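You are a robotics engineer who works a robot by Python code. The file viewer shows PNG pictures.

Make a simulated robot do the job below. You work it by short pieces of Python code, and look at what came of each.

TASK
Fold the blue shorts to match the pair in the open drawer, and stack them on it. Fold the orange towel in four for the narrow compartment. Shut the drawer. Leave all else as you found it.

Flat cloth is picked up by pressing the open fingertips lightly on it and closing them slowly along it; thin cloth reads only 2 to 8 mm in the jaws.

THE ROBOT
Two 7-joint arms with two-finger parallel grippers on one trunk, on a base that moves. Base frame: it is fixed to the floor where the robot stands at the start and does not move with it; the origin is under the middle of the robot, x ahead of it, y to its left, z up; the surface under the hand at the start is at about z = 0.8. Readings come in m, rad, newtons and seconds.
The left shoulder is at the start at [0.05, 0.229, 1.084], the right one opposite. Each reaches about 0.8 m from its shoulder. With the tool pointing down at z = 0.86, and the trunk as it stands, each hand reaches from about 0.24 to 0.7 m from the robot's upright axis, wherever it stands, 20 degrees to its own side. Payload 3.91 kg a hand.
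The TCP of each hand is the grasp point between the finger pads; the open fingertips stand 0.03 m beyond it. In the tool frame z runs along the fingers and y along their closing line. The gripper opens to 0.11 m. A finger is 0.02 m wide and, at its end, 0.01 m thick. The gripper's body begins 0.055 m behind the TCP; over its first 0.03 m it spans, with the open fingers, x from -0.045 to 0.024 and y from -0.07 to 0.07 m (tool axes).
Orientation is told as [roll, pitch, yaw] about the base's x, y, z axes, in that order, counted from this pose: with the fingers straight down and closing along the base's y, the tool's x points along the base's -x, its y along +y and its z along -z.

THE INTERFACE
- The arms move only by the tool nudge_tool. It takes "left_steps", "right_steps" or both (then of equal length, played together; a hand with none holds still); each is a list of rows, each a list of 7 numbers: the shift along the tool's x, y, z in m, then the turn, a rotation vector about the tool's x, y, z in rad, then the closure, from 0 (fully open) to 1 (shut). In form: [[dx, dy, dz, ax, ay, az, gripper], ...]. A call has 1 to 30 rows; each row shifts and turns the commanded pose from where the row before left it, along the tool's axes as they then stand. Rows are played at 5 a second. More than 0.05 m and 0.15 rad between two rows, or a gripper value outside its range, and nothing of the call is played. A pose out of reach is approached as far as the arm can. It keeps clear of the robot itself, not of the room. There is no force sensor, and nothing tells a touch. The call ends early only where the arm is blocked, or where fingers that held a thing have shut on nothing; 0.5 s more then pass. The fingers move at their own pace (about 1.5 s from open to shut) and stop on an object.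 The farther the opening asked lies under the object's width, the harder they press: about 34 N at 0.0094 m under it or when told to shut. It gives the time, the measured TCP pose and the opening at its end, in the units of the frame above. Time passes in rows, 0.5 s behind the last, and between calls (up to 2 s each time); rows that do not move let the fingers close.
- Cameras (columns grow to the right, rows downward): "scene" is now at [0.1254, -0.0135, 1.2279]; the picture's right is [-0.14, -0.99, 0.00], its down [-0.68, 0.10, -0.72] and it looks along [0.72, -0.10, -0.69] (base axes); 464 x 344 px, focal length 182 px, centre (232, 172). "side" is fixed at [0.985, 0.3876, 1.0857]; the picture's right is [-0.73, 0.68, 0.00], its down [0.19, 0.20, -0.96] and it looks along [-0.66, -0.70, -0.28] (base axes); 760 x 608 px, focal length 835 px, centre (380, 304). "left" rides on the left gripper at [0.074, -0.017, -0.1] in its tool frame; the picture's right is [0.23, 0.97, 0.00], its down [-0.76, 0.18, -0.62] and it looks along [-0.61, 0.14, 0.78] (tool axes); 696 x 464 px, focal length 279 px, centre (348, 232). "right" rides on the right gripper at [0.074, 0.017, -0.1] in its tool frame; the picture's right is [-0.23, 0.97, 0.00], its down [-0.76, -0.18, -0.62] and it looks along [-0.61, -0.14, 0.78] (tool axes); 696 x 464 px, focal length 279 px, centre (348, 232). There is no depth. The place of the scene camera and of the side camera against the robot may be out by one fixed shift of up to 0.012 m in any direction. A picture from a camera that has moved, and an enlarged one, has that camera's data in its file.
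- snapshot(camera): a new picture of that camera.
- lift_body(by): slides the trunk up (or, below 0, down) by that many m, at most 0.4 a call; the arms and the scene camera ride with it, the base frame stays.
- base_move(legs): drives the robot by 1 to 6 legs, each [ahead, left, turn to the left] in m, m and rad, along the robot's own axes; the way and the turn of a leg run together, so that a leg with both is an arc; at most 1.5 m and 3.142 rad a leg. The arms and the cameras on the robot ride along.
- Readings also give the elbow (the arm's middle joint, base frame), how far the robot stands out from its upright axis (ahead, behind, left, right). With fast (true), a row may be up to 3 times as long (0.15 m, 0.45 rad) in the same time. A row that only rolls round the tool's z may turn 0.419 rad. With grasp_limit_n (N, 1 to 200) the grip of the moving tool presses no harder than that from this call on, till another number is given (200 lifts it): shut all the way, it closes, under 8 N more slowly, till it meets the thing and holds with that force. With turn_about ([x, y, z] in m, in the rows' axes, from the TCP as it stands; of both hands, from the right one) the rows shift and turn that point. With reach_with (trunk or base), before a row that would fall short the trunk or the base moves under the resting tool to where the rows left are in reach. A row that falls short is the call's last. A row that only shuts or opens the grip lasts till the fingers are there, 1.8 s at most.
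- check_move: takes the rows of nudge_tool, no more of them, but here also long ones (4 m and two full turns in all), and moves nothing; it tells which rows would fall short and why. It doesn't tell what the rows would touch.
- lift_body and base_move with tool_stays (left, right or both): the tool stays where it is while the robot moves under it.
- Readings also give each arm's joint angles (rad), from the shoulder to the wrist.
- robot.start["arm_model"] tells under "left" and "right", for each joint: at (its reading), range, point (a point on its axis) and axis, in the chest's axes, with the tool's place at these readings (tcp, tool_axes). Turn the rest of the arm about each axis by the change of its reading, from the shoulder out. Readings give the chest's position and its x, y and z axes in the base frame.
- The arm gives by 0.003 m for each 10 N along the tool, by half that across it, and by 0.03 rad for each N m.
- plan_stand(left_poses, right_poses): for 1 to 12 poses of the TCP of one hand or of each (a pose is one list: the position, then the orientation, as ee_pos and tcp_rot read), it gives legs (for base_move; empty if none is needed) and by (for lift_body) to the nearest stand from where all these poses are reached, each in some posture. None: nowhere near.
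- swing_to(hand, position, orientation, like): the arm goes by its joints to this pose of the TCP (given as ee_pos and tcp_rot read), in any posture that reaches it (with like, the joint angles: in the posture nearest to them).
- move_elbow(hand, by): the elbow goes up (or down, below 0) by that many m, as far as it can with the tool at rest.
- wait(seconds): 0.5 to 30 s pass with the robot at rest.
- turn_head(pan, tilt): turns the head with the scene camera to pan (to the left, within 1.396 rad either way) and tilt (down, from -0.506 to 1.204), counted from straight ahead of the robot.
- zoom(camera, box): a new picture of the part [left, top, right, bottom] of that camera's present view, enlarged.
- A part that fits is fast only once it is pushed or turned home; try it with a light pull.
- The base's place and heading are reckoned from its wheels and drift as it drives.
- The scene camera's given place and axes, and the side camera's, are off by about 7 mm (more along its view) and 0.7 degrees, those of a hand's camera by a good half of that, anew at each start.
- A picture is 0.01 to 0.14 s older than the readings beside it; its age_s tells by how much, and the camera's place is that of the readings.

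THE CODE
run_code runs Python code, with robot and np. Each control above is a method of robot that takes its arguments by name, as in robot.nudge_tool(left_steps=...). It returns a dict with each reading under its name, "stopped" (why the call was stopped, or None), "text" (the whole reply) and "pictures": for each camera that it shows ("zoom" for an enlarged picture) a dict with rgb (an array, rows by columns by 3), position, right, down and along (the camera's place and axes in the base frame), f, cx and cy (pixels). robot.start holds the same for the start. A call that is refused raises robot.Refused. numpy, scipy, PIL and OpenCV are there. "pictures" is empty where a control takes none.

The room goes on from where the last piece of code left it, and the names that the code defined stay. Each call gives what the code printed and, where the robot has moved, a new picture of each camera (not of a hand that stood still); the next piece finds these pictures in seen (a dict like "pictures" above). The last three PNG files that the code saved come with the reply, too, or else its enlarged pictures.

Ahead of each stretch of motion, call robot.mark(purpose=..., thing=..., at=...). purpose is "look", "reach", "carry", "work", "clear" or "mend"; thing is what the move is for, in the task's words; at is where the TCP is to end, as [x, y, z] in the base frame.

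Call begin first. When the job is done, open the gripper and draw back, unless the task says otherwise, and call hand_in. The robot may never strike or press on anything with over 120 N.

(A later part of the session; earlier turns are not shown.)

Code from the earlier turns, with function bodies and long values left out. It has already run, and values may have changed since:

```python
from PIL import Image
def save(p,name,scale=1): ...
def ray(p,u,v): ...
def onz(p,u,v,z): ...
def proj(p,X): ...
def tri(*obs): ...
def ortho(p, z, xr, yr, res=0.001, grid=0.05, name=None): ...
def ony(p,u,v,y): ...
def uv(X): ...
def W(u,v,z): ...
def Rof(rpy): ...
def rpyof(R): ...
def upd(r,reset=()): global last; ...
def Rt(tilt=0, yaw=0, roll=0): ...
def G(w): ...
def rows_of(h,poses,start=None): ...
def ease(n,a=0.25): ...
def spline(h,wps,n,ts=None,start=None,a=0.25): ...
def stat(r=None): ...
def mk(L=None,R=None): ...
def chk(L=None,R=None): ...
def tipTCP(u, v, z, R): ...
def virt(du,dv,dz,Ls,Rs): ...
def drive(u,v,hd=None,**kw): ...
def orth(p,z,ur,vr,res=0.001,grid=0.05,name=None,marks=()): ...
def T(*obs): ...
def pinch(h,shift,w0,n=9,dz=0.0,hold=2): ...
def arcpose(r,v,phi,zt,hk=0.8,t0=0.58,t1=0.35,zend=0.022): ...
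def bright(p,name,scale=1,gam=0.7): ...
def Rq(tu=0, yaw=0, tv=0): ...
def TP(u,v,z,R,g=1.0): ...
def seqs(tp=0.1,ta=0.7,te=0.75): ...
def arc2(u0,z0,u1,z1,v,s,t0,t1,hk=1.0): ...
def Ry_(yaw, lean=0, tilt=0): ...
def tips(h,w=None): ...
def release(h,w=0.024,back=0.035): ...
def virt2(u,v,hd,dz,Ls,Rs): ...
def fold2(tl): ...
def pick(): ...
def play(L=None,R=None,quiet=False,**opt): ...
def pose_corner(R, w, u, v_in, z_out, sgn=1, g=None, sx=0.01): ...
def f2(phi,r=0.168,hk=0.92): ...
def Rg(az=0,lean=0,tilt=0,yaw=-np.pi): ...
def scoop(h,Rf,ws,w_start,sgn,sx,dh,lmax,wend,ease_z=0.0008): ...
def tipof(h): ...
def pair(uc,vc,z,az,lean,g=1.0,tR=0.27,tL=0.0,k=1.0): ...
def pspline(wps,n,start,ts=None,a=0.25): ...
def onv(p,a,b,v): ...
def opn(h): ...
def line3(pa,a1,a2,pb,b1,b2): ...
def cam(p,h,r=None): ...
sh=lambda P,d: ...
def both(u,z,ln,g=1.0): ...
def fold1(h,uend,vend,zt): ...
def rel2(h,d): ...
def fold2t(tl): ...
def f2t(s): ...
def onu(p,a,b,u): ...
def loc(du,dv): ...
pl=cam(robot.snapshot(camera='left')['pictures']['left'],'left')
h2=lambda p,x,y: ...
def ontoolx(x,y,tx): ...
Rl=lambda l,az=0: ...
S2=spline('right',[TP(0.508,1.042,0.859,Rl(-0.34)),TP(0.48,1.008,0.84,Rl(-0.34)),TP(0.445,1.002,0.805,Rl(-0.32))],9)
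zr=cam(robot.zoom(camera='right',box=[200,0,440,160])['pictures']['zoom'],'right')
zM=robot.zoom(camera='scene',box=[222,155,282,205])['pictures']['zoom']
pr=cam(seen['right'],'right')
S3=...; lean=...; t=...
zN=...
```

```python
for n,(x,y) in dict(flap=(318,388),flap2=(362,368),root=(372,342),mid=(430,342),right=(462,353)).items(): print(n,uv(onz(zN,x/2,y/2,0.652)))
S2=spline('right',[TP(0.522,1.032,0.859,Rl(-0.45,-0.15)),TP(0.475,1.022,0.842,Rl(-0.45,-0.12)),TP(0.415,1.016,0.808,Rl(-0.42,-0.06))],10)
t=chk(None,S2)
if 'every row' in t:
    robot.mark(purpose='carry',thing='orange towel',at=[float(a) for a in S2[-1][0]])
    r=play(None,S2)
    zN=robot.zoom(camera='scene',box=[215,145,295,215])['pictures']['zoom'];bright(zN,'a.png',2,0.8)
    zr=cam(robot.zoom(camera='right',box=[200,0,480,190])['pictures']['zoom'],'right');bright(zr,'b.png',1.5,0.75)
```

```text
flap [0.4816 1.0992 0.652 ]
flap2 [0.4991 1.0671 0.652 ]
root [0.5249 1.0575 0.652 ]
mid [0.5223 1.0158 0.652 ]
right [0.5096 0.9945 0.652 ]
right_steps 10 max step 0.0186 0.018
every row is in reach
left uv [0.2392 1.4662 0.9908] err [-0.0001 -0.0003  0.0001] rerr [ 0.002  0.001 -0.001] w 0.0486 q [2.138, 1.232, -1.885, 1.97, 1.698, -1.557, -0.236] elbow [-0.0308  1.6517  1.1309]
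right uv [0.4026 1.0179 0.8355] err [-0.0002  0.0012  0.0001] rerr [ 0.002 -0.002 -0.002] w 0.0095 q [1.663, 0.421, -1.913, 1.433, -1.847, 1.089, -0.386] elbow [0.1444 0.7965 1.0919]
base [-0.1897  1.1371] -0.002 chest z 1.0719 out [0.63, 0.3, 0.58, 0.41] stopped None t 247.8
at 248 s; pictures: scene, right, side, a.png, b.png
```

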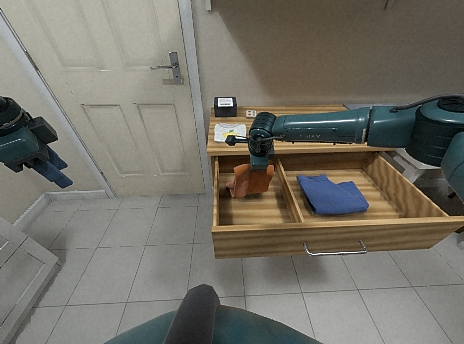

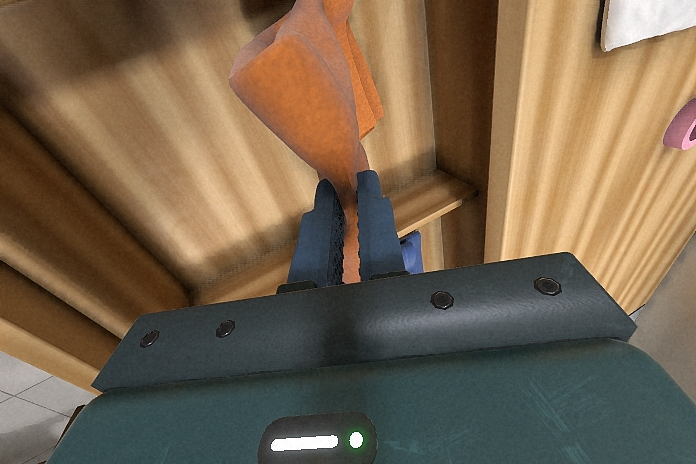

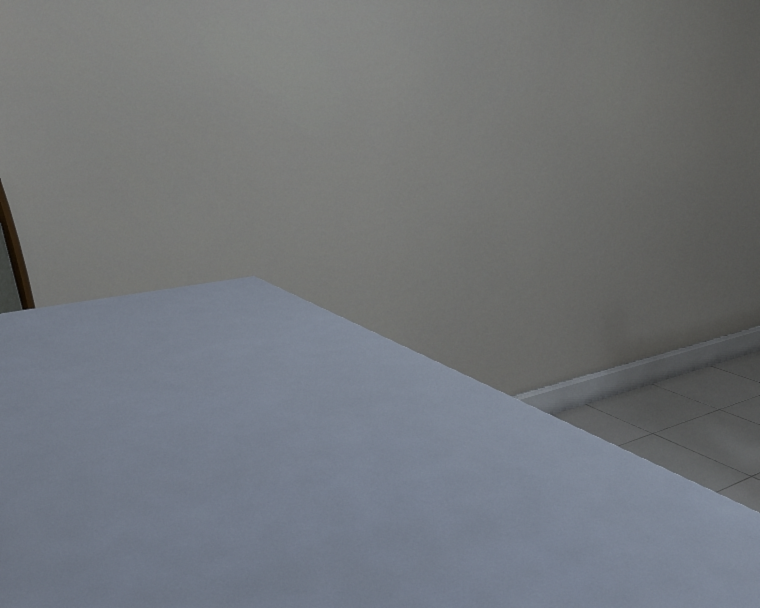

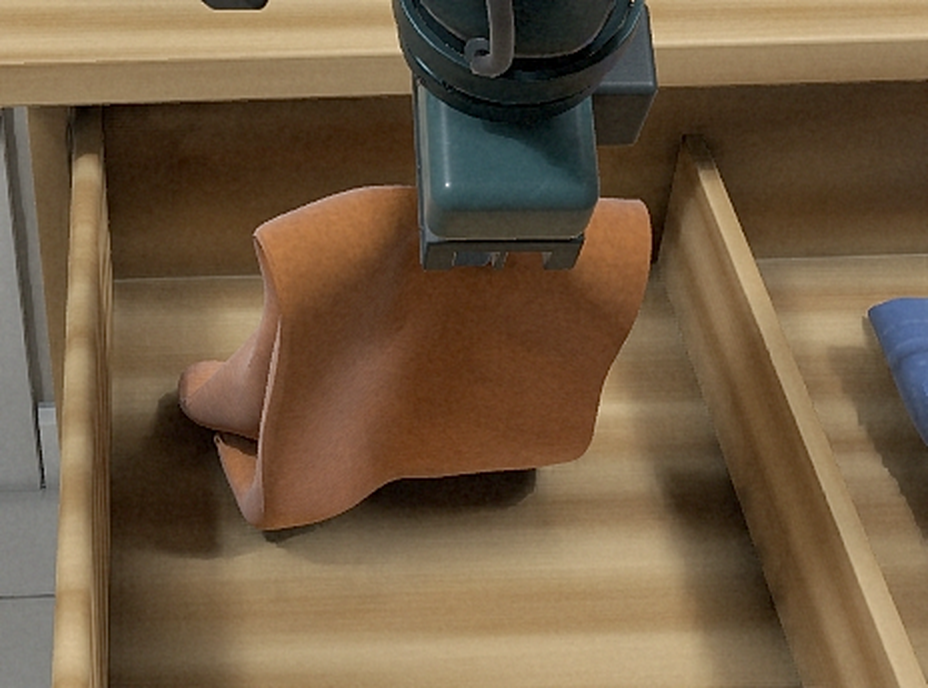

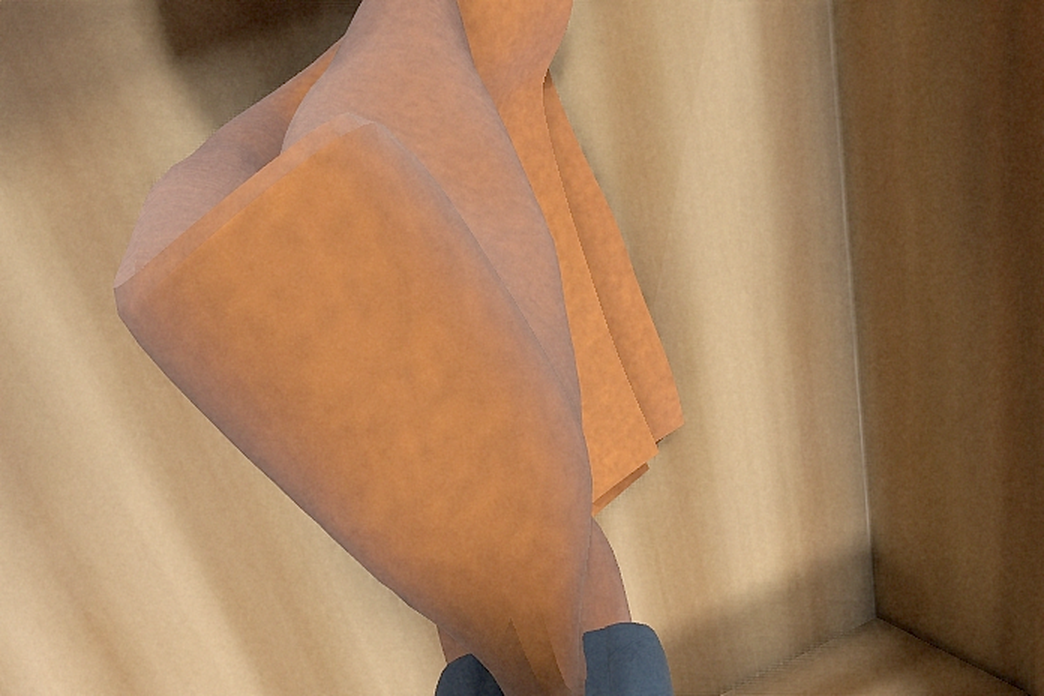

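```python
for n,(x,y) in dict(under_left=(217,438),under_bend=(265,528),top_left=(180,395),tl2=(200,363)).items(): print(n,uv(onz(zN,x/2,y/2,0.645)))
for n,(x,y) in dict(c1=(683,425),c2=(657,455),e=(550,70),t=(572,5)).items(): print(n,uv(onz(zr,x/1.5,y/1.5,0.642)))
zM=robot.zoom(camera='scene',box=[220,172,250,202])['pictures']['zoom'];bright(zM,'a.png',2,0.65)
pr=cam(seen['right'],'right')
for n,(x,y) in dict(a=(191,291),b=(160,262),c=(60,166),d=(0,107)).items(): print(n,uv(onz(pr,x,y,0.635)))
bright(pr,'b.png',2,0.6)
```

```text
under_left [0.4739 1.1074 0.645 ]
under_bend [0.4215 1.0901 0.645 ]
top_left [0.5013 1.1225 0.645 ]
tl2 [0.5212 1.1126 0.645 ]
c1 [0.5247 0.9832 0.642 ]
c2 [0.514  0.9781 0.642 ]
e [0.5089 1.0785 0.642 ]
t [0.5184 1.0889 0.642 ]
a [0.2344 0.8877 0.635 ]
b [0.2338 0.9402 0.635 ]
c [0.234  1.0583 0.635 ]
d [0.2348 1.1061 0.635 ]
at 248 s; pictures: a.png, b.png
```

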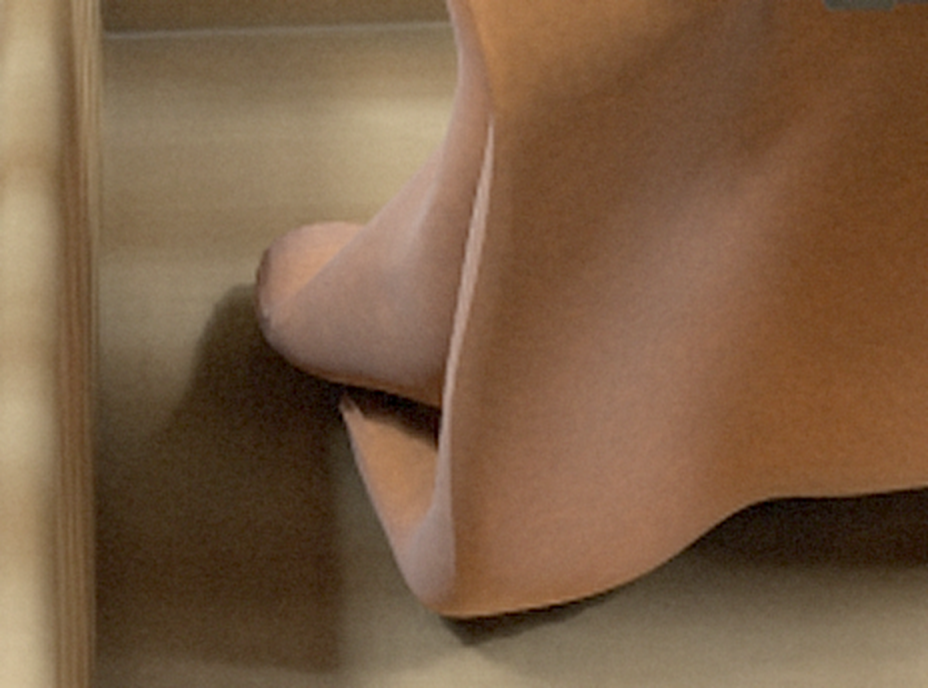

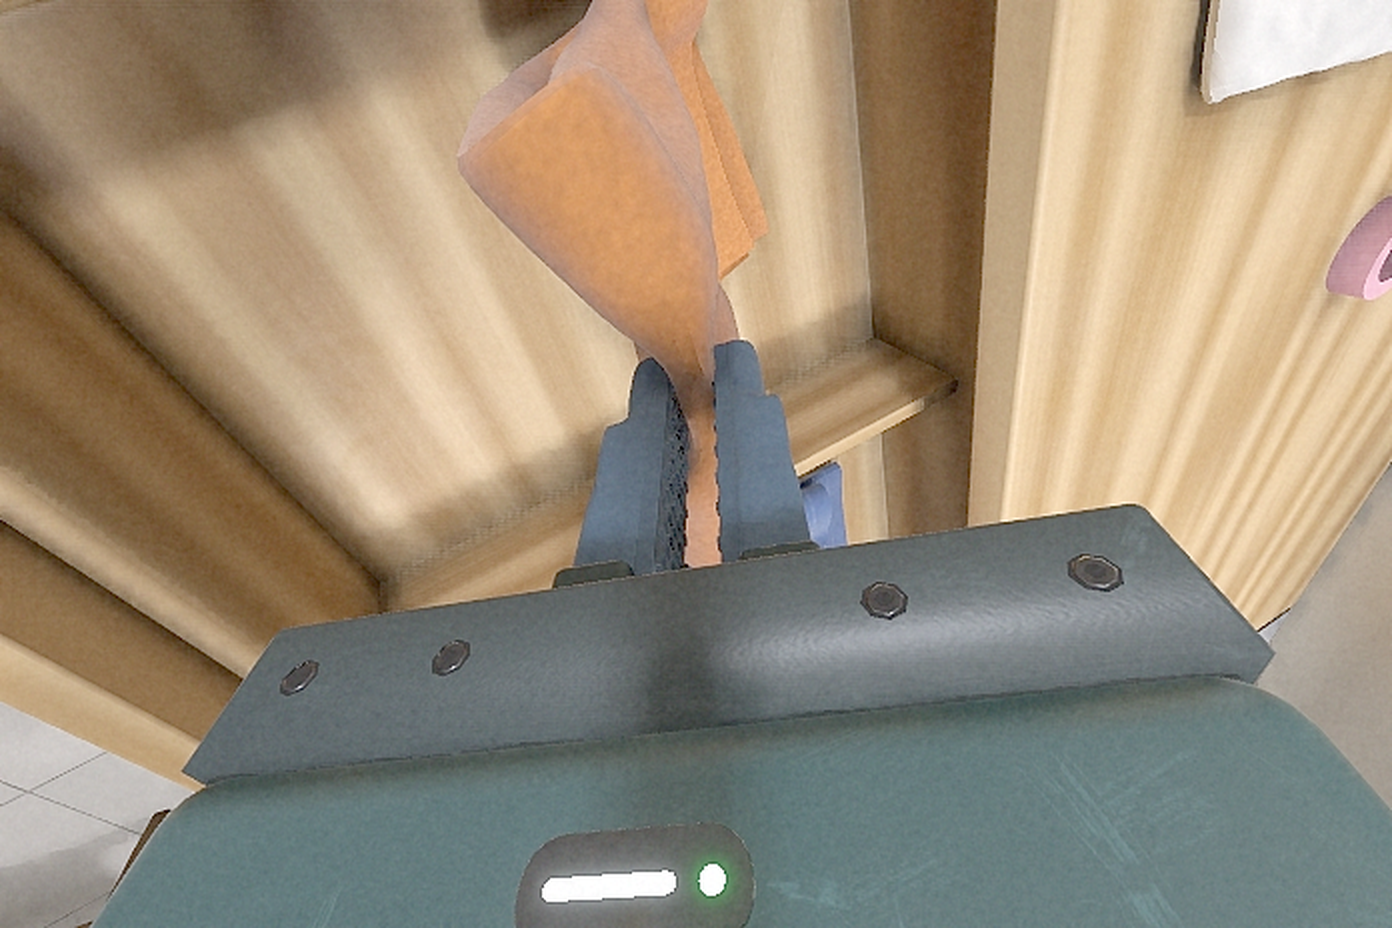

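```python
S4=spline('right',[TP(0.355,1.016,0.768,Rl(-0.33,0.0)),TP(0.305,1.018,0.722,Rl(-0.16,0.06))],8)
S5=spline('right',[TP(0.297,1.018,0.66,Rl(-0.06,0.08))],5,start=S4[-1])
t=chk(None,S4+S5)
def bodymin(P,hw=0.052):
    p,R,g=P;out=[]
    for x in (-0.045,0.024):
        for z in np.linspace(-0.055,-0.16,12):
            for y in (-hw,hw):
                q=uv(p+R@np.array([x,y,z]))
                if q[2]<0.785: out.append((round(q[0],3),round(q[2],3)))
    return min(out) if out else None
print([bodymin(P) for P in S4+S5])
if 'every row' in t:
    robot.mark(purpose='carry',thing='orange towel',at=[float(a) for a in S5[-1][0]])
    r=play(None,S4)
    zN=robot.zoom(camera='scene',box=[212,155,302,235])['pictures']['zoom'];bright(zN,'a.png',2,0.8)
    pr=cam(seen['right'] if False else robot.snapshot(camera='right')['pictures']['right'],'right');bright(pr,'b.png',2,0.7)
```

```text
right_steps 13 max step 0.0201 0.06
every row is in reach
[None, None, None, None, None, None, None, None, None, (np.float64(0.239), np.float64(0.776)), (np.float64(0.237), np.float64(0.773)), (np.float64(0.236), np.float64(0.778)), (np.float64(0.236), np.float64(0.78))]
left uv [0.2392 1.4662 0.9908] err [-0.0001 -0.0003  0.0001] rerr [ 0.002  0.001 -0.001] w 0.0486 q [2.138, 1.232, -1.885, 1.97, 1.698, -1.557, -0.234] elbow [-0.0308  1.6517  1.1309]
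right uv [0.3004 1.0181 0.7513] err [ 0.0002  0.0004 -0.0003] rerr [ 0.002 -0.002 -0.002] w 0.0087 q [1.543, 0.497, -1.958, 1.63, -1.782, 1.098, -0.426] elbow [0.1358 0.7742 1.056 ]
base [-0.1897  1.1371] -0.002 chest z 1.0719 out [0.54, 0.3, 0.58, 0.43] stopped None t 250.2
at 250 s; pictures: scene, right, side, a.png, b.png
```

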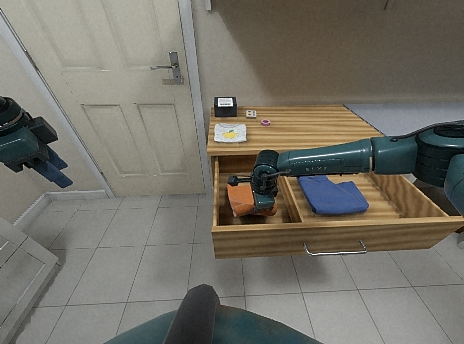

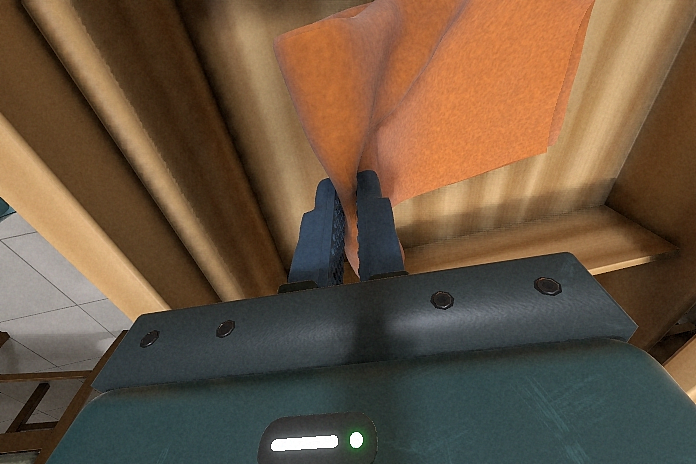

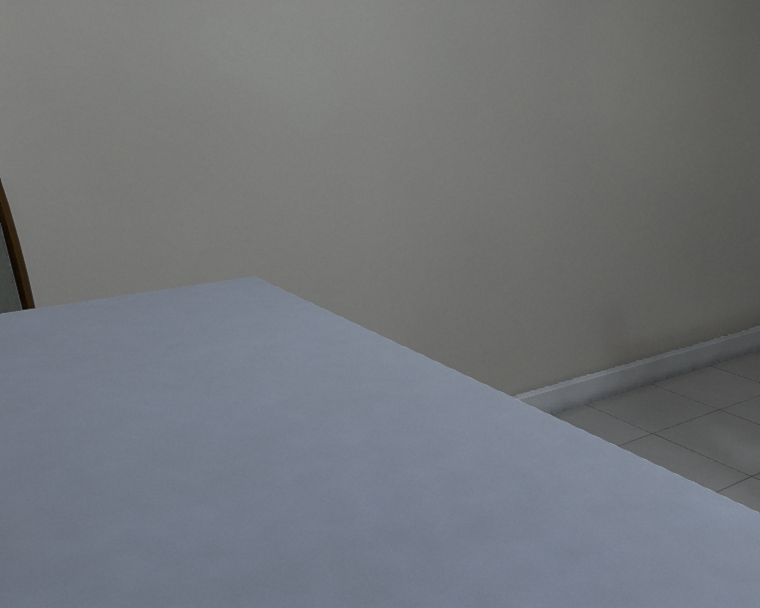

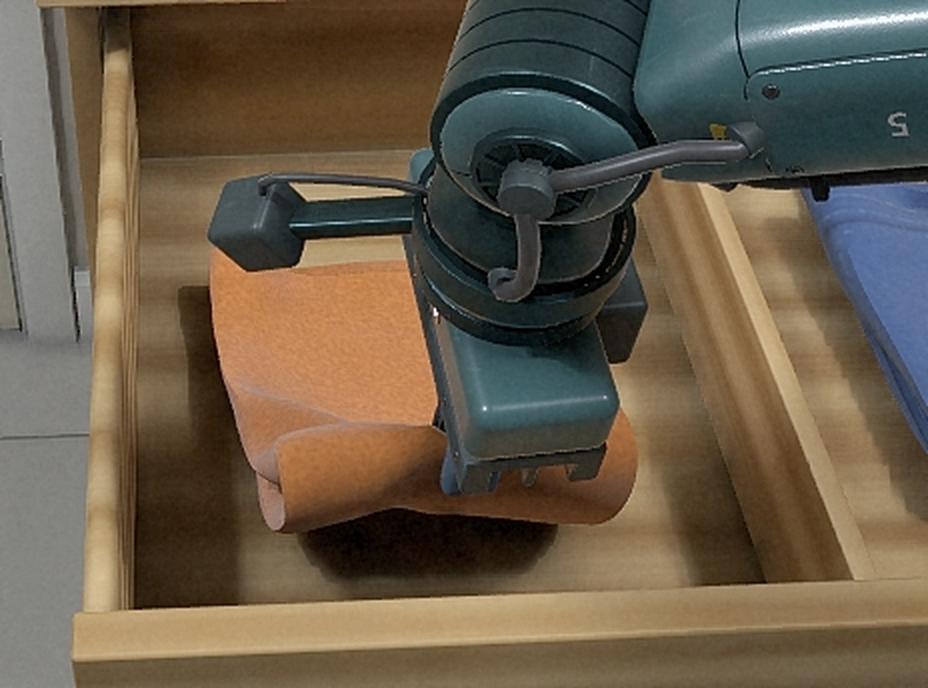

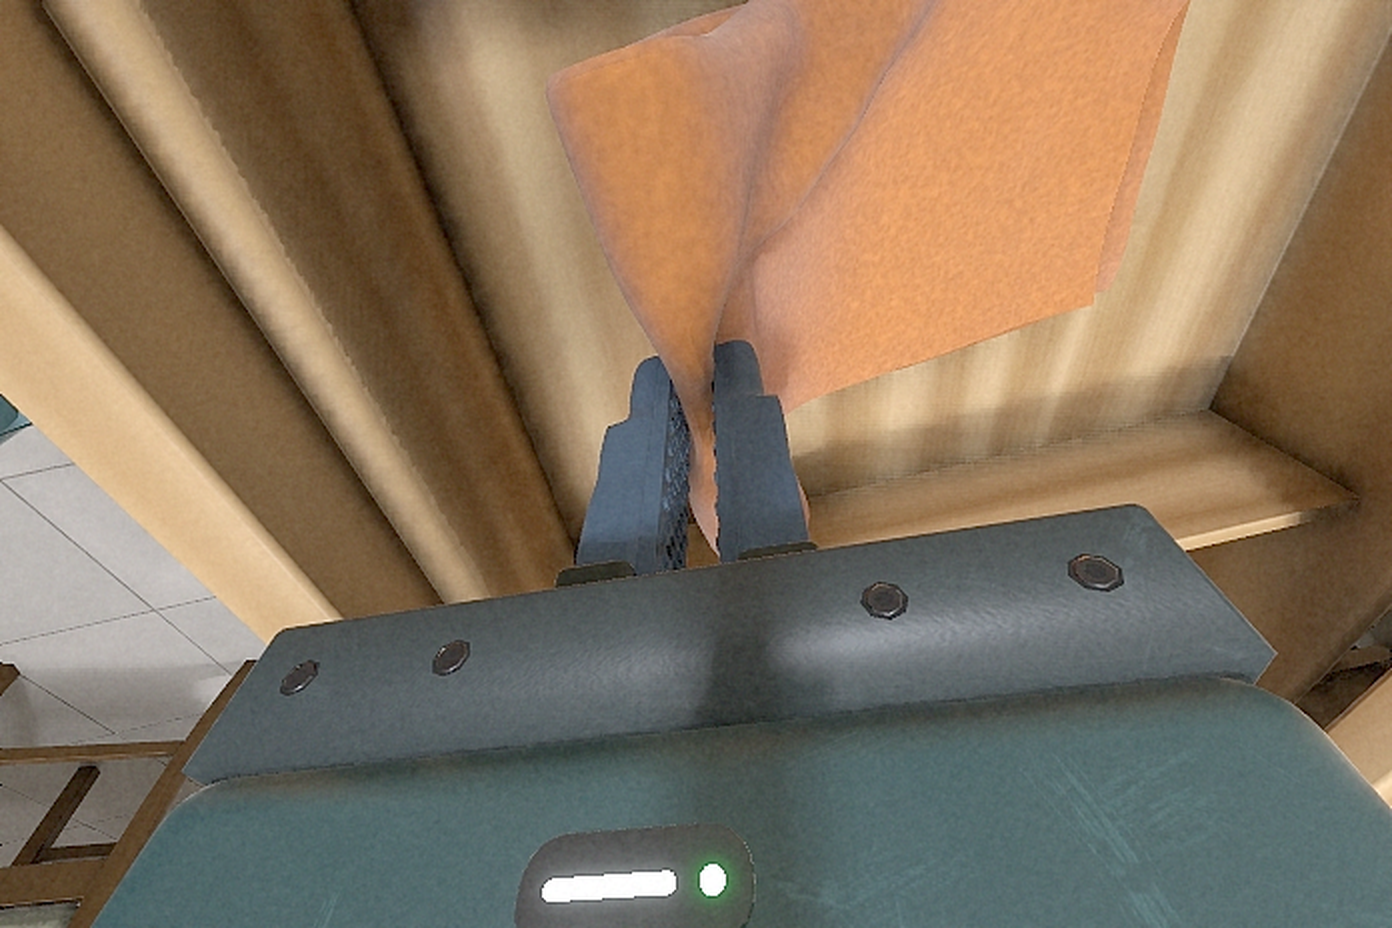

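```python
for n,(x,y,z) in dict(far_right=(1094,305,0.645),far_r2=(1112,287,0.64),far_mid=(1187,0,0.64),right_edge=(790,410,0.645),floor_front=(356,0,0.635),floor_front2=(575,520,0.635),board_in=(85,0,0.745),board_in2=(485,598,0.745),board_out=(42,0,0.745),board_out2=(447,603,0.745),panel_in=(0,225,0.775),panel_in2=(340,620,0.775),panel_out=(0,380,0.775),panel_out2=(265,640,0.775),back=(1210,408,0.635)).items(): print(n,uv(onz(pr,x/2,y/2,z)))
print(T((pr,549/2,85/2),(zN,278/2,530/2)),T((pr,715/2,35/2),(zN,280/2,437/2)))
for n,(x,y) in dict(fl=(212,255),fm=(400,262),l=(225,385)).items(): print(n,uv(onz(zN,x/2,y/2,0.645)))
```

```text
far_right [0.4867 0.968  0.645 ]
far_r2 [0.4978 0.9719 0.64  ]
far_mid [0.495  1.0714 0.64  ]
right_edge [0.348 0.951 0.645]
floor_front [0.2357 1.115  0.635 ]
floor_front2 [0.2355 0.9091 0.635 ]
board_in [0.2323 1.109  0.745 ]
board_in2 [0.2348 0.9817 0.745 ]
board_out [0.2272 1.1098 0.745 ]
board_out2 [0.225  0.9833 0.745 ]
panel_in [0.2267 1.0882 0.775 ]
panel_in2 [0.2247 1.0156 0.775 ]
panel_out [0.2117 1.072  0.775 ]
panel_out2 [0.2099 1.0151 0.775 ]
back [0.5843 0.8814 0.635 ]
(array([0.2872, 1.0935, 0.7134]), array([0.0052, 0.0052])) (array([0.3193, 1.0931, 0.7289]), array([0.0026, 0.0026]))
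fl [0.5042 1.1153 0.645 ]
fm [0.4931 1.0193 0.645 ]
l [0.4175 1.1131 0.645 ]
at 250 s; pictures: none, as the robot has not moved
```

```python
S5=spline('right',[TP(0.291,1.018,0.671,Rl(0.0,0.08))],5)
S6=[TP(0.287,1.018,0.671,Rl(0.04,0.08),G(0.022)),TP(0.282,1.018,0.672,Rl(0.08,0.08),G(0.036)),TP(0.280,1.018,0.676,Rl(0.10,0.08),G(0.04))]
S7=spline('right',[TP(0.281,1.018,0.71,Rl(0.09,0.08),G(0.04)),TP(0.292,1.018,0.80,Rl(-0.05,0.06),G(0.04))],6,start=S6[-1])
t=chk(None,S5+S6+S7);print([bodymin(P) for P in S5+S6+S7])
if 'every row' in t:
    robot.mark(purpose='carry',thing='orange towel',at=[float(a) for a in S5[-1][0]])
    r=play(None,S5)
    if not r.get('bad') and not r['stopped']:
        robot.mark(purpose='clear',thing='orange towel',at=[float(a) for a in S7[-1][0]])
        r=play(None,S6+S7)
    zN=robot.zoom(camera='scene',box=[212,155,302,235])['pictures']['zoom'];bright(zN,'a.png',2,0.8)
    pr=cam(robot.snapshot(camera='right')['pictures']['right'],'right');bright(pr,'b.png',2,0.7)
```

```text
right_steps 14 max step 0.0249 0.051
every row is in reach
[None, (np.float64(0.238), np.float64(0.782)), (np.float64(0.237), np.float64(0.782)), (np.float64(0.237), np.float64(0.762)), (np.float64(0.237), np.float64(0.756)), (np.float64(0.237), np.float64(0.758)), (np.float64(0.235), np.float64(0.761)), (np.float64(0.235), np.float64(0.766)), (np.float64(0.235), np.float64(0.778)), None, None, None, None, None]
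left uv [0.2392 1.4662 0.9909] err [-0.0001 -0.0003  0.0002] rerr [ 0.002  0.001 -0.001] w 0.0486 q [2.138, 1.232, -1.885, 1.97, 1.698, -1.557, -0.234] elbow [-0.0308  1.6517  1.1309]
right uv [0.2908 1.0191 0.7008] err [-0.0002  0.0011 -0.0002] rerr [-0.    -0.003 -0.001] w 0.0087 q [1.429, 0.428, -1.957, 1.45, -1.658, 1.115, -0.59] elbow [0.1407 0.7939 1.0241]
base [-0.1897  1.1371] -0.002 chest z 1.0719 out [0.54, 0.3, 0.58, 0.41] stopped None t 251.7
left uv [0.2391 1.4661 0.9908] err [-0.0001 -0.0004  0.0001] rerr [ 0.002  0.001 -0.001] w 0.0486 q [2.14, 1.232, -1.883, 1.969, 1.702, -1.56, -0.236] elbow [-0.0308  1.6519  1.1301]
right uv [0.2905 1.0176 0.8305] err [ 0.     -0.0003  0.0005] rerr [ 0.002 -0.001 -0.002] w 0.0399 q [1.681, 0.525, -1.874, 1.662, -1.541, 1.288, -0.517] elbow [0.131  0.7673 1.0949]
base [-0.1897  1.1371] -0.002 chest z 1.0701 out [0.54, 0.3, 0.58, 0.44] stopped None t 253.9
at 254 s; pictures: scene, right, side, a.png, b.png
```

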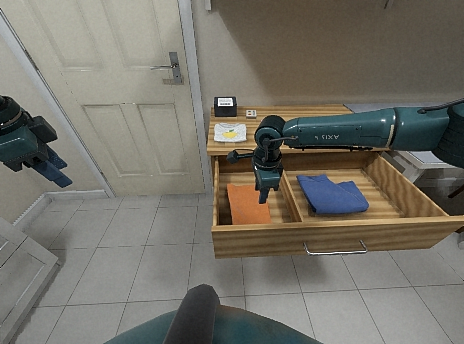

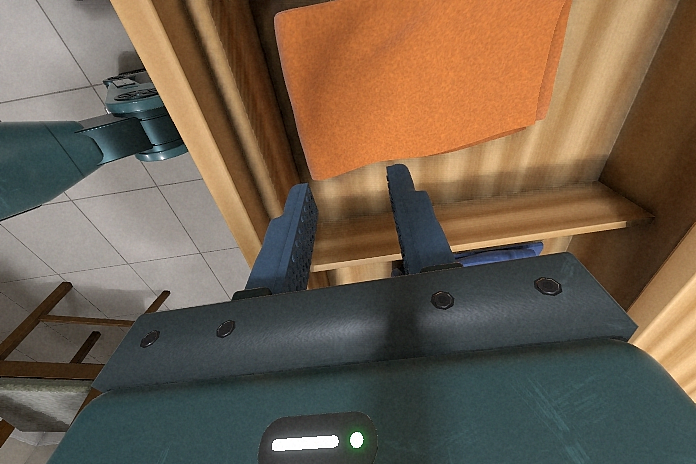

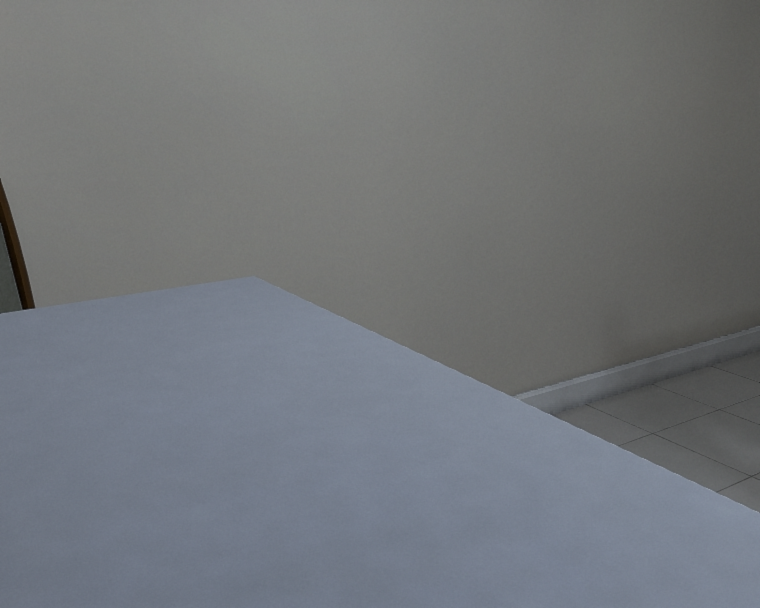

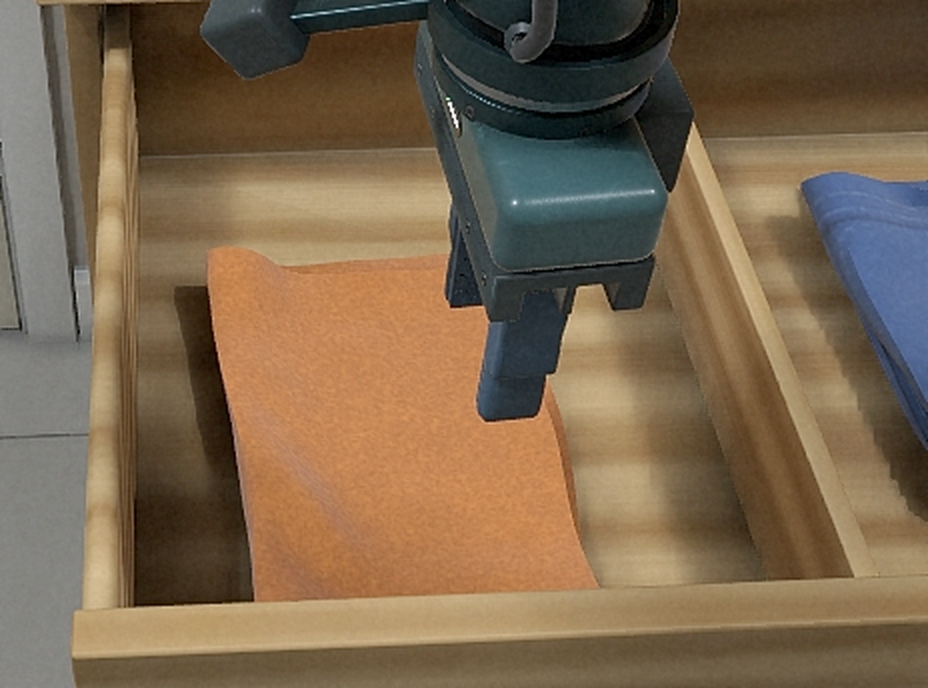

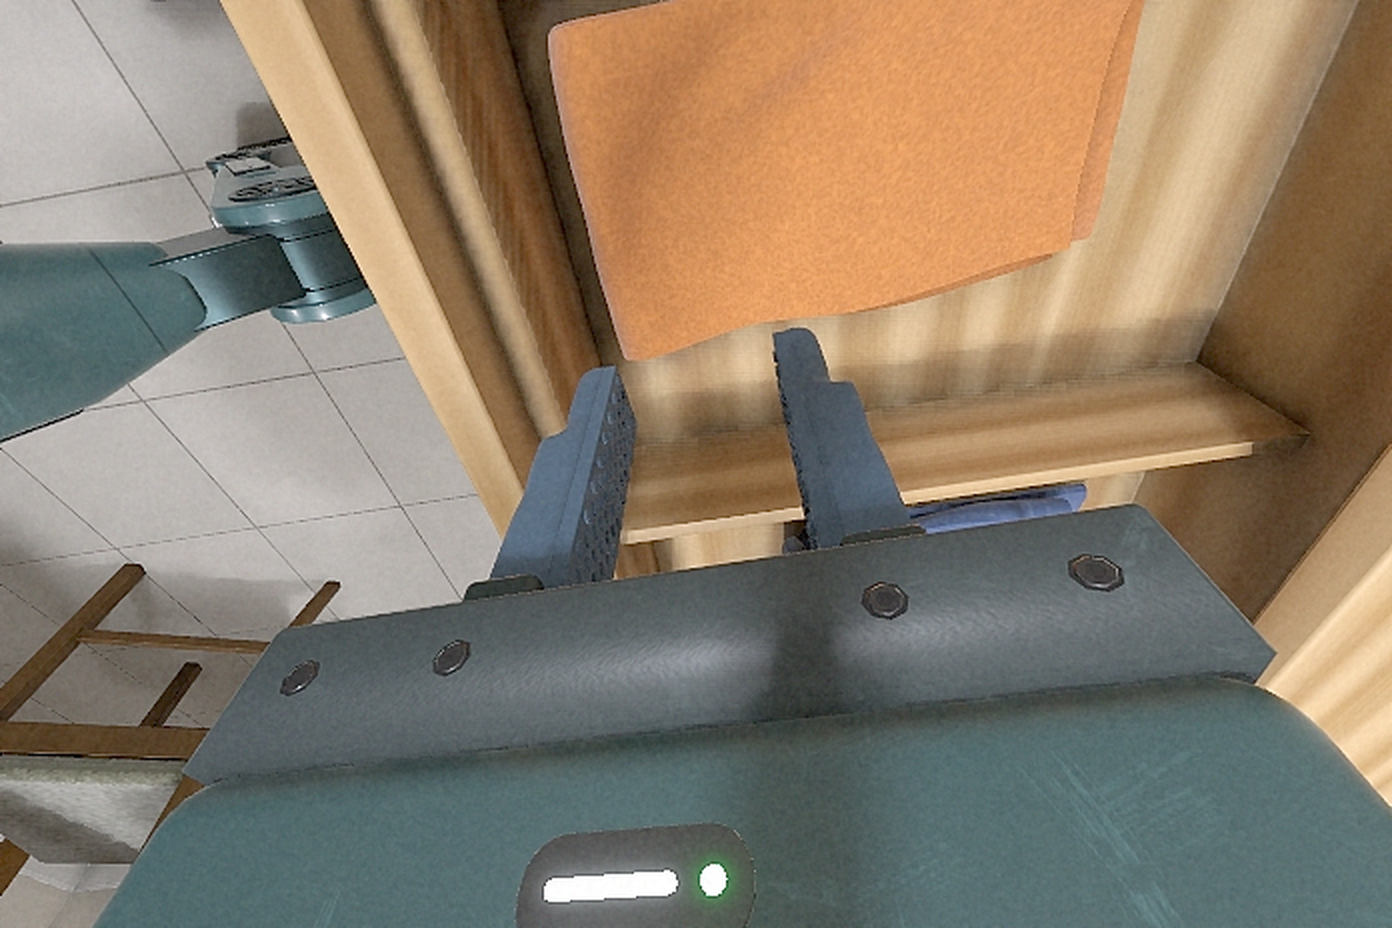

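```python
zM=robot.zoom(camera='scene',box=[218,174,258,204])['pictures']['zoom'];bright(zM,'a.png',2,0.75)
a=orth(pr,0.645,(0.2,0.62),(0.86,1.18),0.0007);b=orth(zN,0.645,(0.2,0.62),(0.86,1.18),0.0007)
Image.fromarray(np.hstack([a,b])).save('b.png')
zl=cam(robot.zoom(camera='left',box=[90,190,360,310])['pictures']['zoom'],'left');bright(zl,'c.png',1.5,0.75)
```

```text
at 254 s; pictures: a.png, b.png, c.png
```

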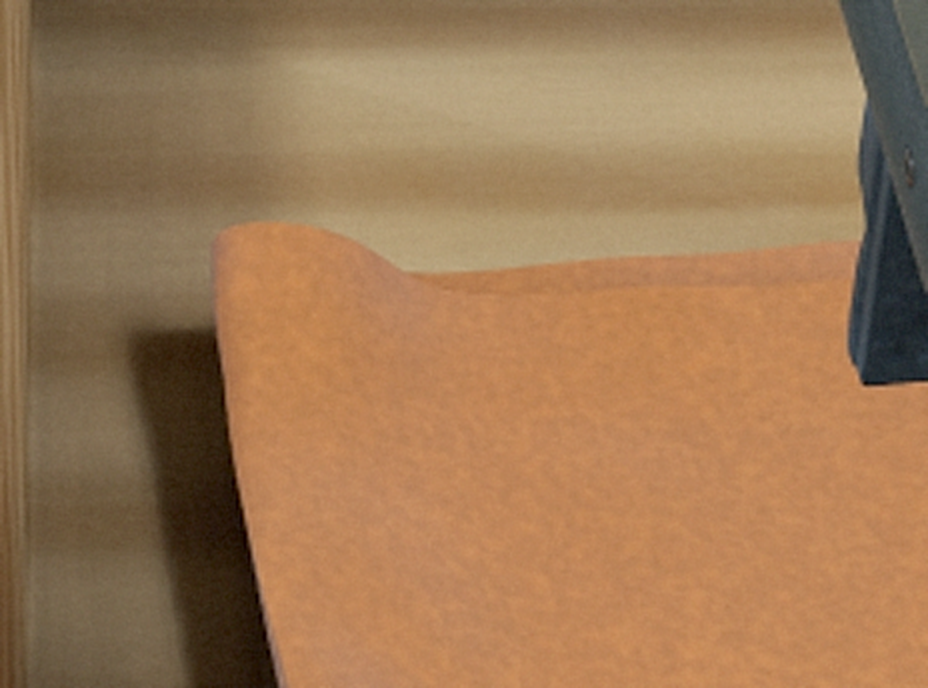

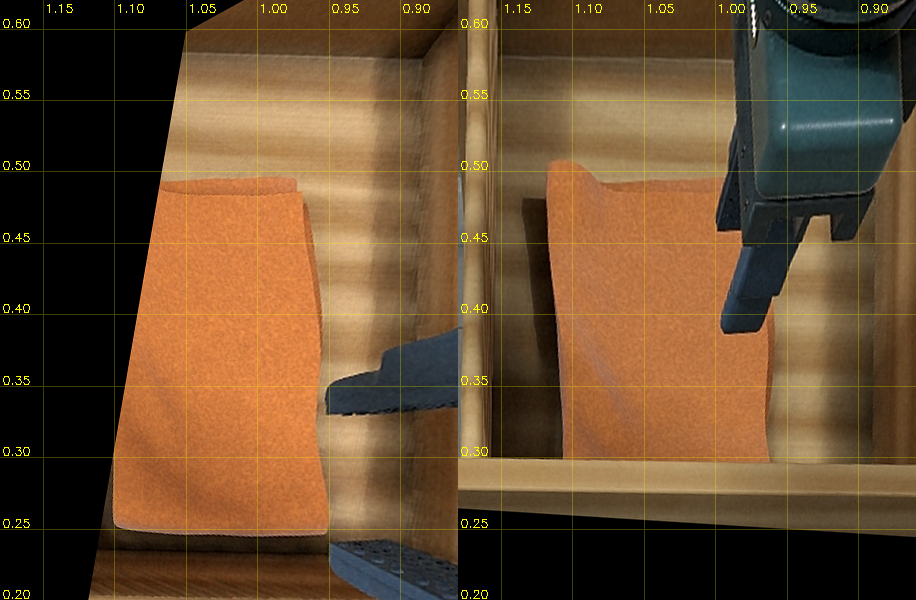

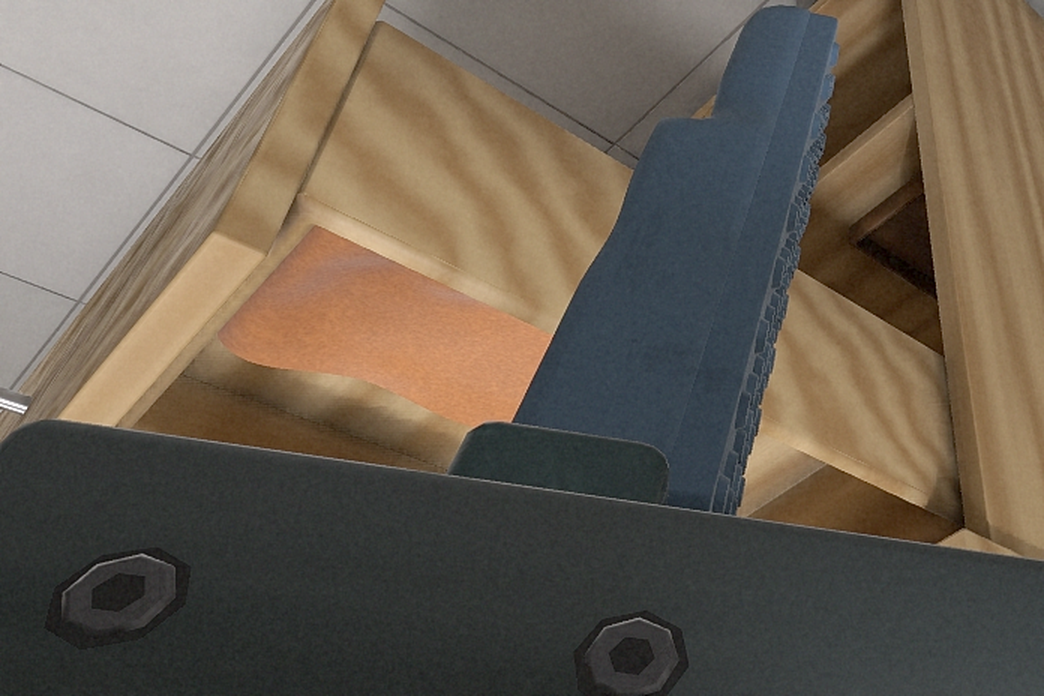

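```python
print('carcass front',[np.round(uv(onv(pl,x/2,y/2,1.188)),3) for x,y in ((688,590),(645,265),(660,400))],[np.round(uv(onv(pl,x/2,y/2,1.17)),3) for x,y in ((678,590),(668,500))])
A1=spline('right',[TP(0.255,0.97,0.835,Rl(-0.2,0.04),G(0.02)),TP(0.175,0.88,0.815,Rl(-0.5,0.0),1.0),TP(0.168,0.825,0.745,Rl(-0.7,-0.02),1.0)],11)
A2=spline('right',[TP(0.35,0.821,0.742,Rl(-0.95,-0.02)),TP(0.52,0.817,0.738,Rl(-1.15,-0.02))],19,start=A1[-1])
chk(None,A1+A2)
chk(None,[A1[5],A1[-1],A2[9],A2[-1],TP(0.59,0.815,0.738,Rl(-1.15,-0.02))])
for P in A1: print(uv(P[0]+P[1]@np.array([0,0,0.03])),round(P[2],2))
```

```text
carcass front [array([0.388, 1.262, 0.772]), array([0.389, 1.263, 0.06 ]), array([0.382, 1.262, 0.466])] [array([0.396, 1.245, 0.761]), array([0.397, 1.246, 0.633])]
right_steps 30 max step 0.036 0.078
right hand would fall short: row 8, 22, 23, 24, 25, 26, 28 (row 8: joint 4 at its end (1 is at the shoulder); short by 0.024 m and 0.07 rad; another posture of the arm reaches the last pose; with reach_with the robot looks for a place from which the rows are in reach)
right_steps 5 max step 0.1833 0.365
right hand would fall short: row 3, 4, 5 (row 3: joint 5 at its end (1 is at the shoulder); short by 0.043 m and 0.07 rad; another posture of the arm reaches the last pose; with reach_with the robot looks for a place from which the rows are in reach)
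[0.2877 1.0121 0.8065] 0.66
[0.2756 0.996  0.8224] 0.73
[0.2587 0.9746 0.8345] 0.8
[0.2382 0.9522 0.8342] 0.87
[0.2133 0.9289 0.8305] 0.93
[0.1903 0.9057 0.8244] 0.98
[0.1761 0.8836 0.8165] 1.0
[0.1713 0.8632 0.8027] 1.0
[0.1683 0.844  0.7777] 1.0
[0.1677 0.8301 0.7542] 1.0
[0.168 0.825 0.745] 1.0
at 254 s; pictures: scene, side
```

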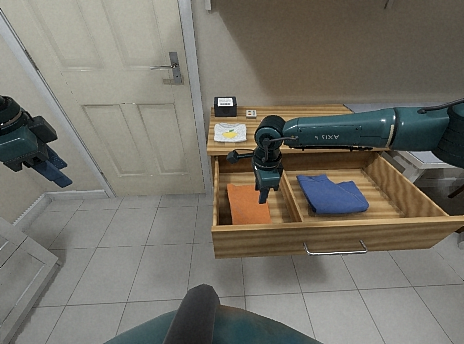

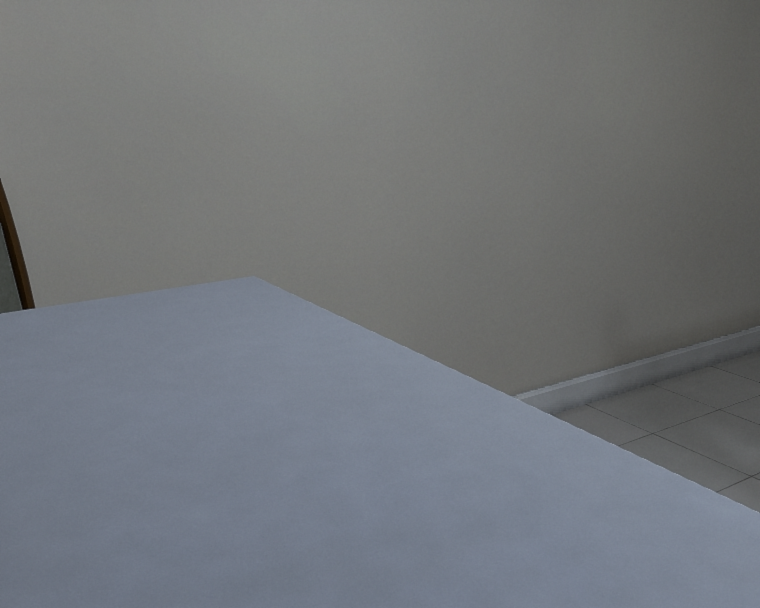

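```python
am=robot.start['arm_model']['right']
print([j['range'] for j in am['joints']] if 'joints' in am else am)
Rp=lambda lean,az=0,roll=0:Rg(np.pi/2+az,lean,0,-np.pi+roll)
def plan(vp,l0,l1,az0,az1,r0,r1):
    A1=spline('right',[TP(0.255,0.99,0.83,Rp(l0*0.3,0.04+az0*0.3,r0*0.3),G(0.02)),TP(0.18,vp+0.05,0.815,Rp(l0*0.7,az0*0.7,r0*0.7),1.0),TP(0.172,vp,0.745,Rp(l0,az0,r0),1.0)],11)
    A2=spline('right',[TP(0.37,vp-0.005,0.742,Rp((l0+l1)/2,(az0+az1)/2,(r0+r1)/2)),TP(0.575,vp-0.01,0.738,Rp(l1,az1,r1))],19,start=A1[-1])
    return A1,A2
for args in [(0.87,-0.55,-0.8,0,0,0,0),(0.87,-0.55,-0.9,0.3,0.2,-0.3,-0.2),(0.87,-0.6,-1.0,0.5,0.3,-0.5,-0.3),(0.87,-0.6,-1.0,0.5,0.3,-0.9,-0.9),(0.87,-0.6,-1.0,0,0,-0.6,-0.9),(0.87,-0.6,-1.0,0,0,0.5,0.5),(0.87,-0.6,-1.1,0.4,0.4,0,0)]:
    A1,A2=plan(*args)
    try: print(args,robot.check_move(**mk(None,A1+A2))['text'][:170])
    except Exception as e: print(args,e)
```

```text
{'at': [1.76296, 0.93707, -1.50988, 2.13436, -1.34879, 1.69018, -1.92527], 'range': [[-1.15192, 2.96706], [-0.40143, 2.56563], [-2.56563, 2.56563], [0.03491, 2.51327], [-2.86234, 2.86234], [-2.00713, 2.00713], [-3.00197, 3.00197]], 'point': [[0.05, -0.1646, 0.0], [0.05, -0.229, 0.0], [0.1041, -0.3039, 0.0105], [0.2458, -0.467, 0.0393], [0.2972, -0.385, 0.055], [0.368, -0.1952, 0.0795], [0.3676, -0.195, 0.0245]], 'axis': [[0.0, -1.0, 0.0], [0.191, 0.0, -0.9816], [0.5813, -0.8058, 0.1131], [-0.2387, -0.036, 0.9704], [0.3471, 0.9301, 0.1199], [-0.9372, 0.3486, 0.0092], [-0.0083, 0.004, -1.0]], 'slides': [False, False, False, False, False, False, False], 'tcp': [0.3664, -0.1945, -0.1105], 'tool_axes': [[-1.0, 0.0015, 0.0083], [0.0015, 1.0, 0.004], [-0.0083, 0.004, -1.0]]}
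(0.87, -0.55, -0.8, 0, 0, 0, 0) every row is in reach
(0.87, -0.55, -0.9, 0.3, 0.2, -0.3, -0.2) every row is in reach
(0.87, -0.6, -1.0, 0.5, 0.3, -0.5, -0.3) every row is in reach
(0.87, -0.6, -1.0, 0.5, 0.3, -0.9, -0.9) every row is in reach
(0.87, -0.6, -1.0, 0, 0, -0.6, -0.9) every row is in reach
(0.87, -0.6, -1.0, 0, 0, 0.5, 0.5) every row is in reach
(0.87, -0.6, -1.1, 0.4, 0.4, 0, 0) every row is in reach
at 254 s; pictures: scene, side
```

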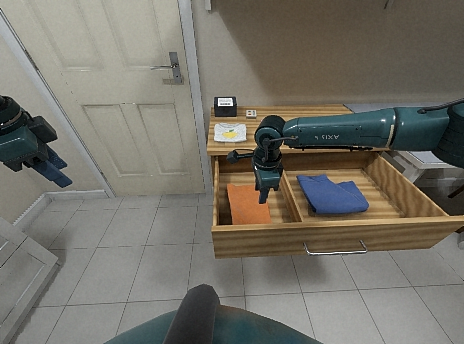

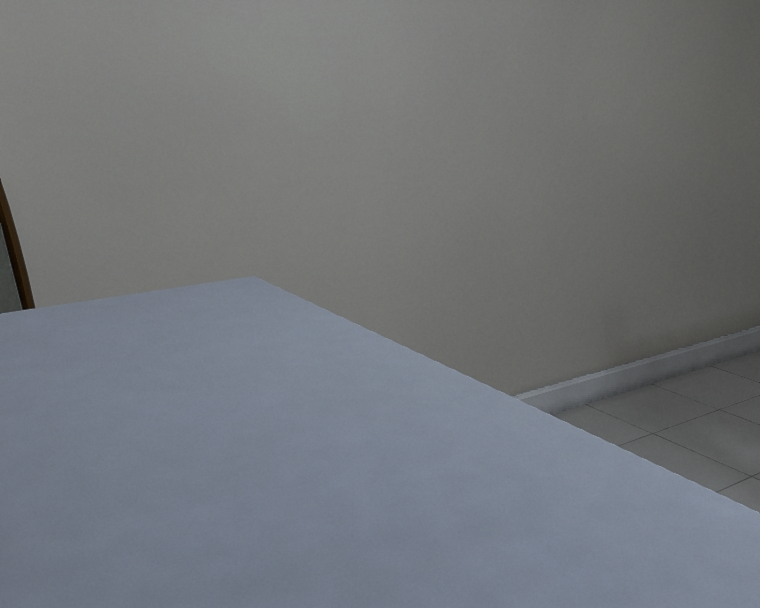

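```python
vp=0.855
A1=spline('right',[TP(0.255,0.985,0.83,Rp(-0.18,0.11),G(0.02)),TP(0.18,vp+0.05,0.815,Rp(-0.42,0.2),1.0),TP(0.174,vp,0.742,Rp(-0.6,0.28),1.0)],11)
A2=spline('right',[TP(0.34,vp-0.004,0.738,Rp(-0.8,0.25)),TP(0.505,vp-0.008,0.735,Rp(-0.97,0.22))],19,start=A1[-1])
t=chk(None,A1+A2)
t2=chk(None,A1+A2[::2]+[TP(0.54,vp-0.009,0.735,Rp(-0.97,0.22)),TP(0.58,vp-0.01,0.735,Rp(-0.97,0.22))])
if 'every row' in t and 'every row' in t2:
    robot.mark(purpose='reach',thing='drawer',at=[float(a) for a in A1[-1][0]])
    r=play(None,A1)
    if not r.get('bad') and not r['stopped']:
        robot.mark(purpose='work',thing='drawer',at=[float(a) for a in A2[-1][0]])
        r=play(None,A2)
    zN=robot.zoom(camera='scene',box=[200,120,330,215])['pictures']['zoom'];bright(zN,'a.png',2,0.8)
    pr=cam(robot.snapshot(camera='right')['pictures']['right'],'right');bright(pr,'b.png',2,0.7)
    pl=cam(robot.snapshot(camera='left')['pictures']['left'],'left');bright(pl,'c.png',2,0.7)
```

```text
right_steps 30 max step 0.0338 0.067
every row is in reach
right_steps 23 max step 0.0415 0.067
every row is in reach
left uv [0.2392 1.4662 0.9909] err [-0.0001 -0.0003  0.0002] rerr [0.002 0.001 0.   ] w 0.0486 q [2.138, 1.232, -1.883, 1.97, 1.7, -1.557, -0.236] elbow [-0.0307  1.6519  1.1309]
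right uv [0.1575 0.8503 0.7667] err [-0.0002  0.     -0.0001] rerr [-0.003  0.003 -0.002] w 0.0 q [1.51, 1.471, -2.168, 2.384, -2.669, 0.768, -0.483] elbow [-0.1006  0.6017  1.0569]
base [-0.1897  1.1371] -0.002 chest z 1.0715 out [0.47, 0.3, 0.58, 0.6] stopped None t 256.5
left uv [0.2376 1.4667 0.9917] err [-0.0016  0.0001  0.001 ] rerr [ 0.001 -0.002 -0.002] w 0.0486 q [2.138, 1.232, -1.885, 1.97, 1.698, -1.557, -0.234] elbow [-0.0308  1.6517  1.1321]
right uv [0.4739 0.8461 0.7538] err [-0.0069  0.0045  0.0018] rerr [0.005 0.005 0.011] w 0.0 q [1.251, 0.777, -1.754, 1.223, -2.552, 0.257, -0.545] elbow [0.0759 0.7041 0.9951]
base [-0.1897  1.1371] -0.002 chest z 1.0725 out [0.7, 0.3, 0.58, 0.5] stopped None t 260.7
at 261 s; pictures: scene, right, side, a.png, b.png, c.png
```

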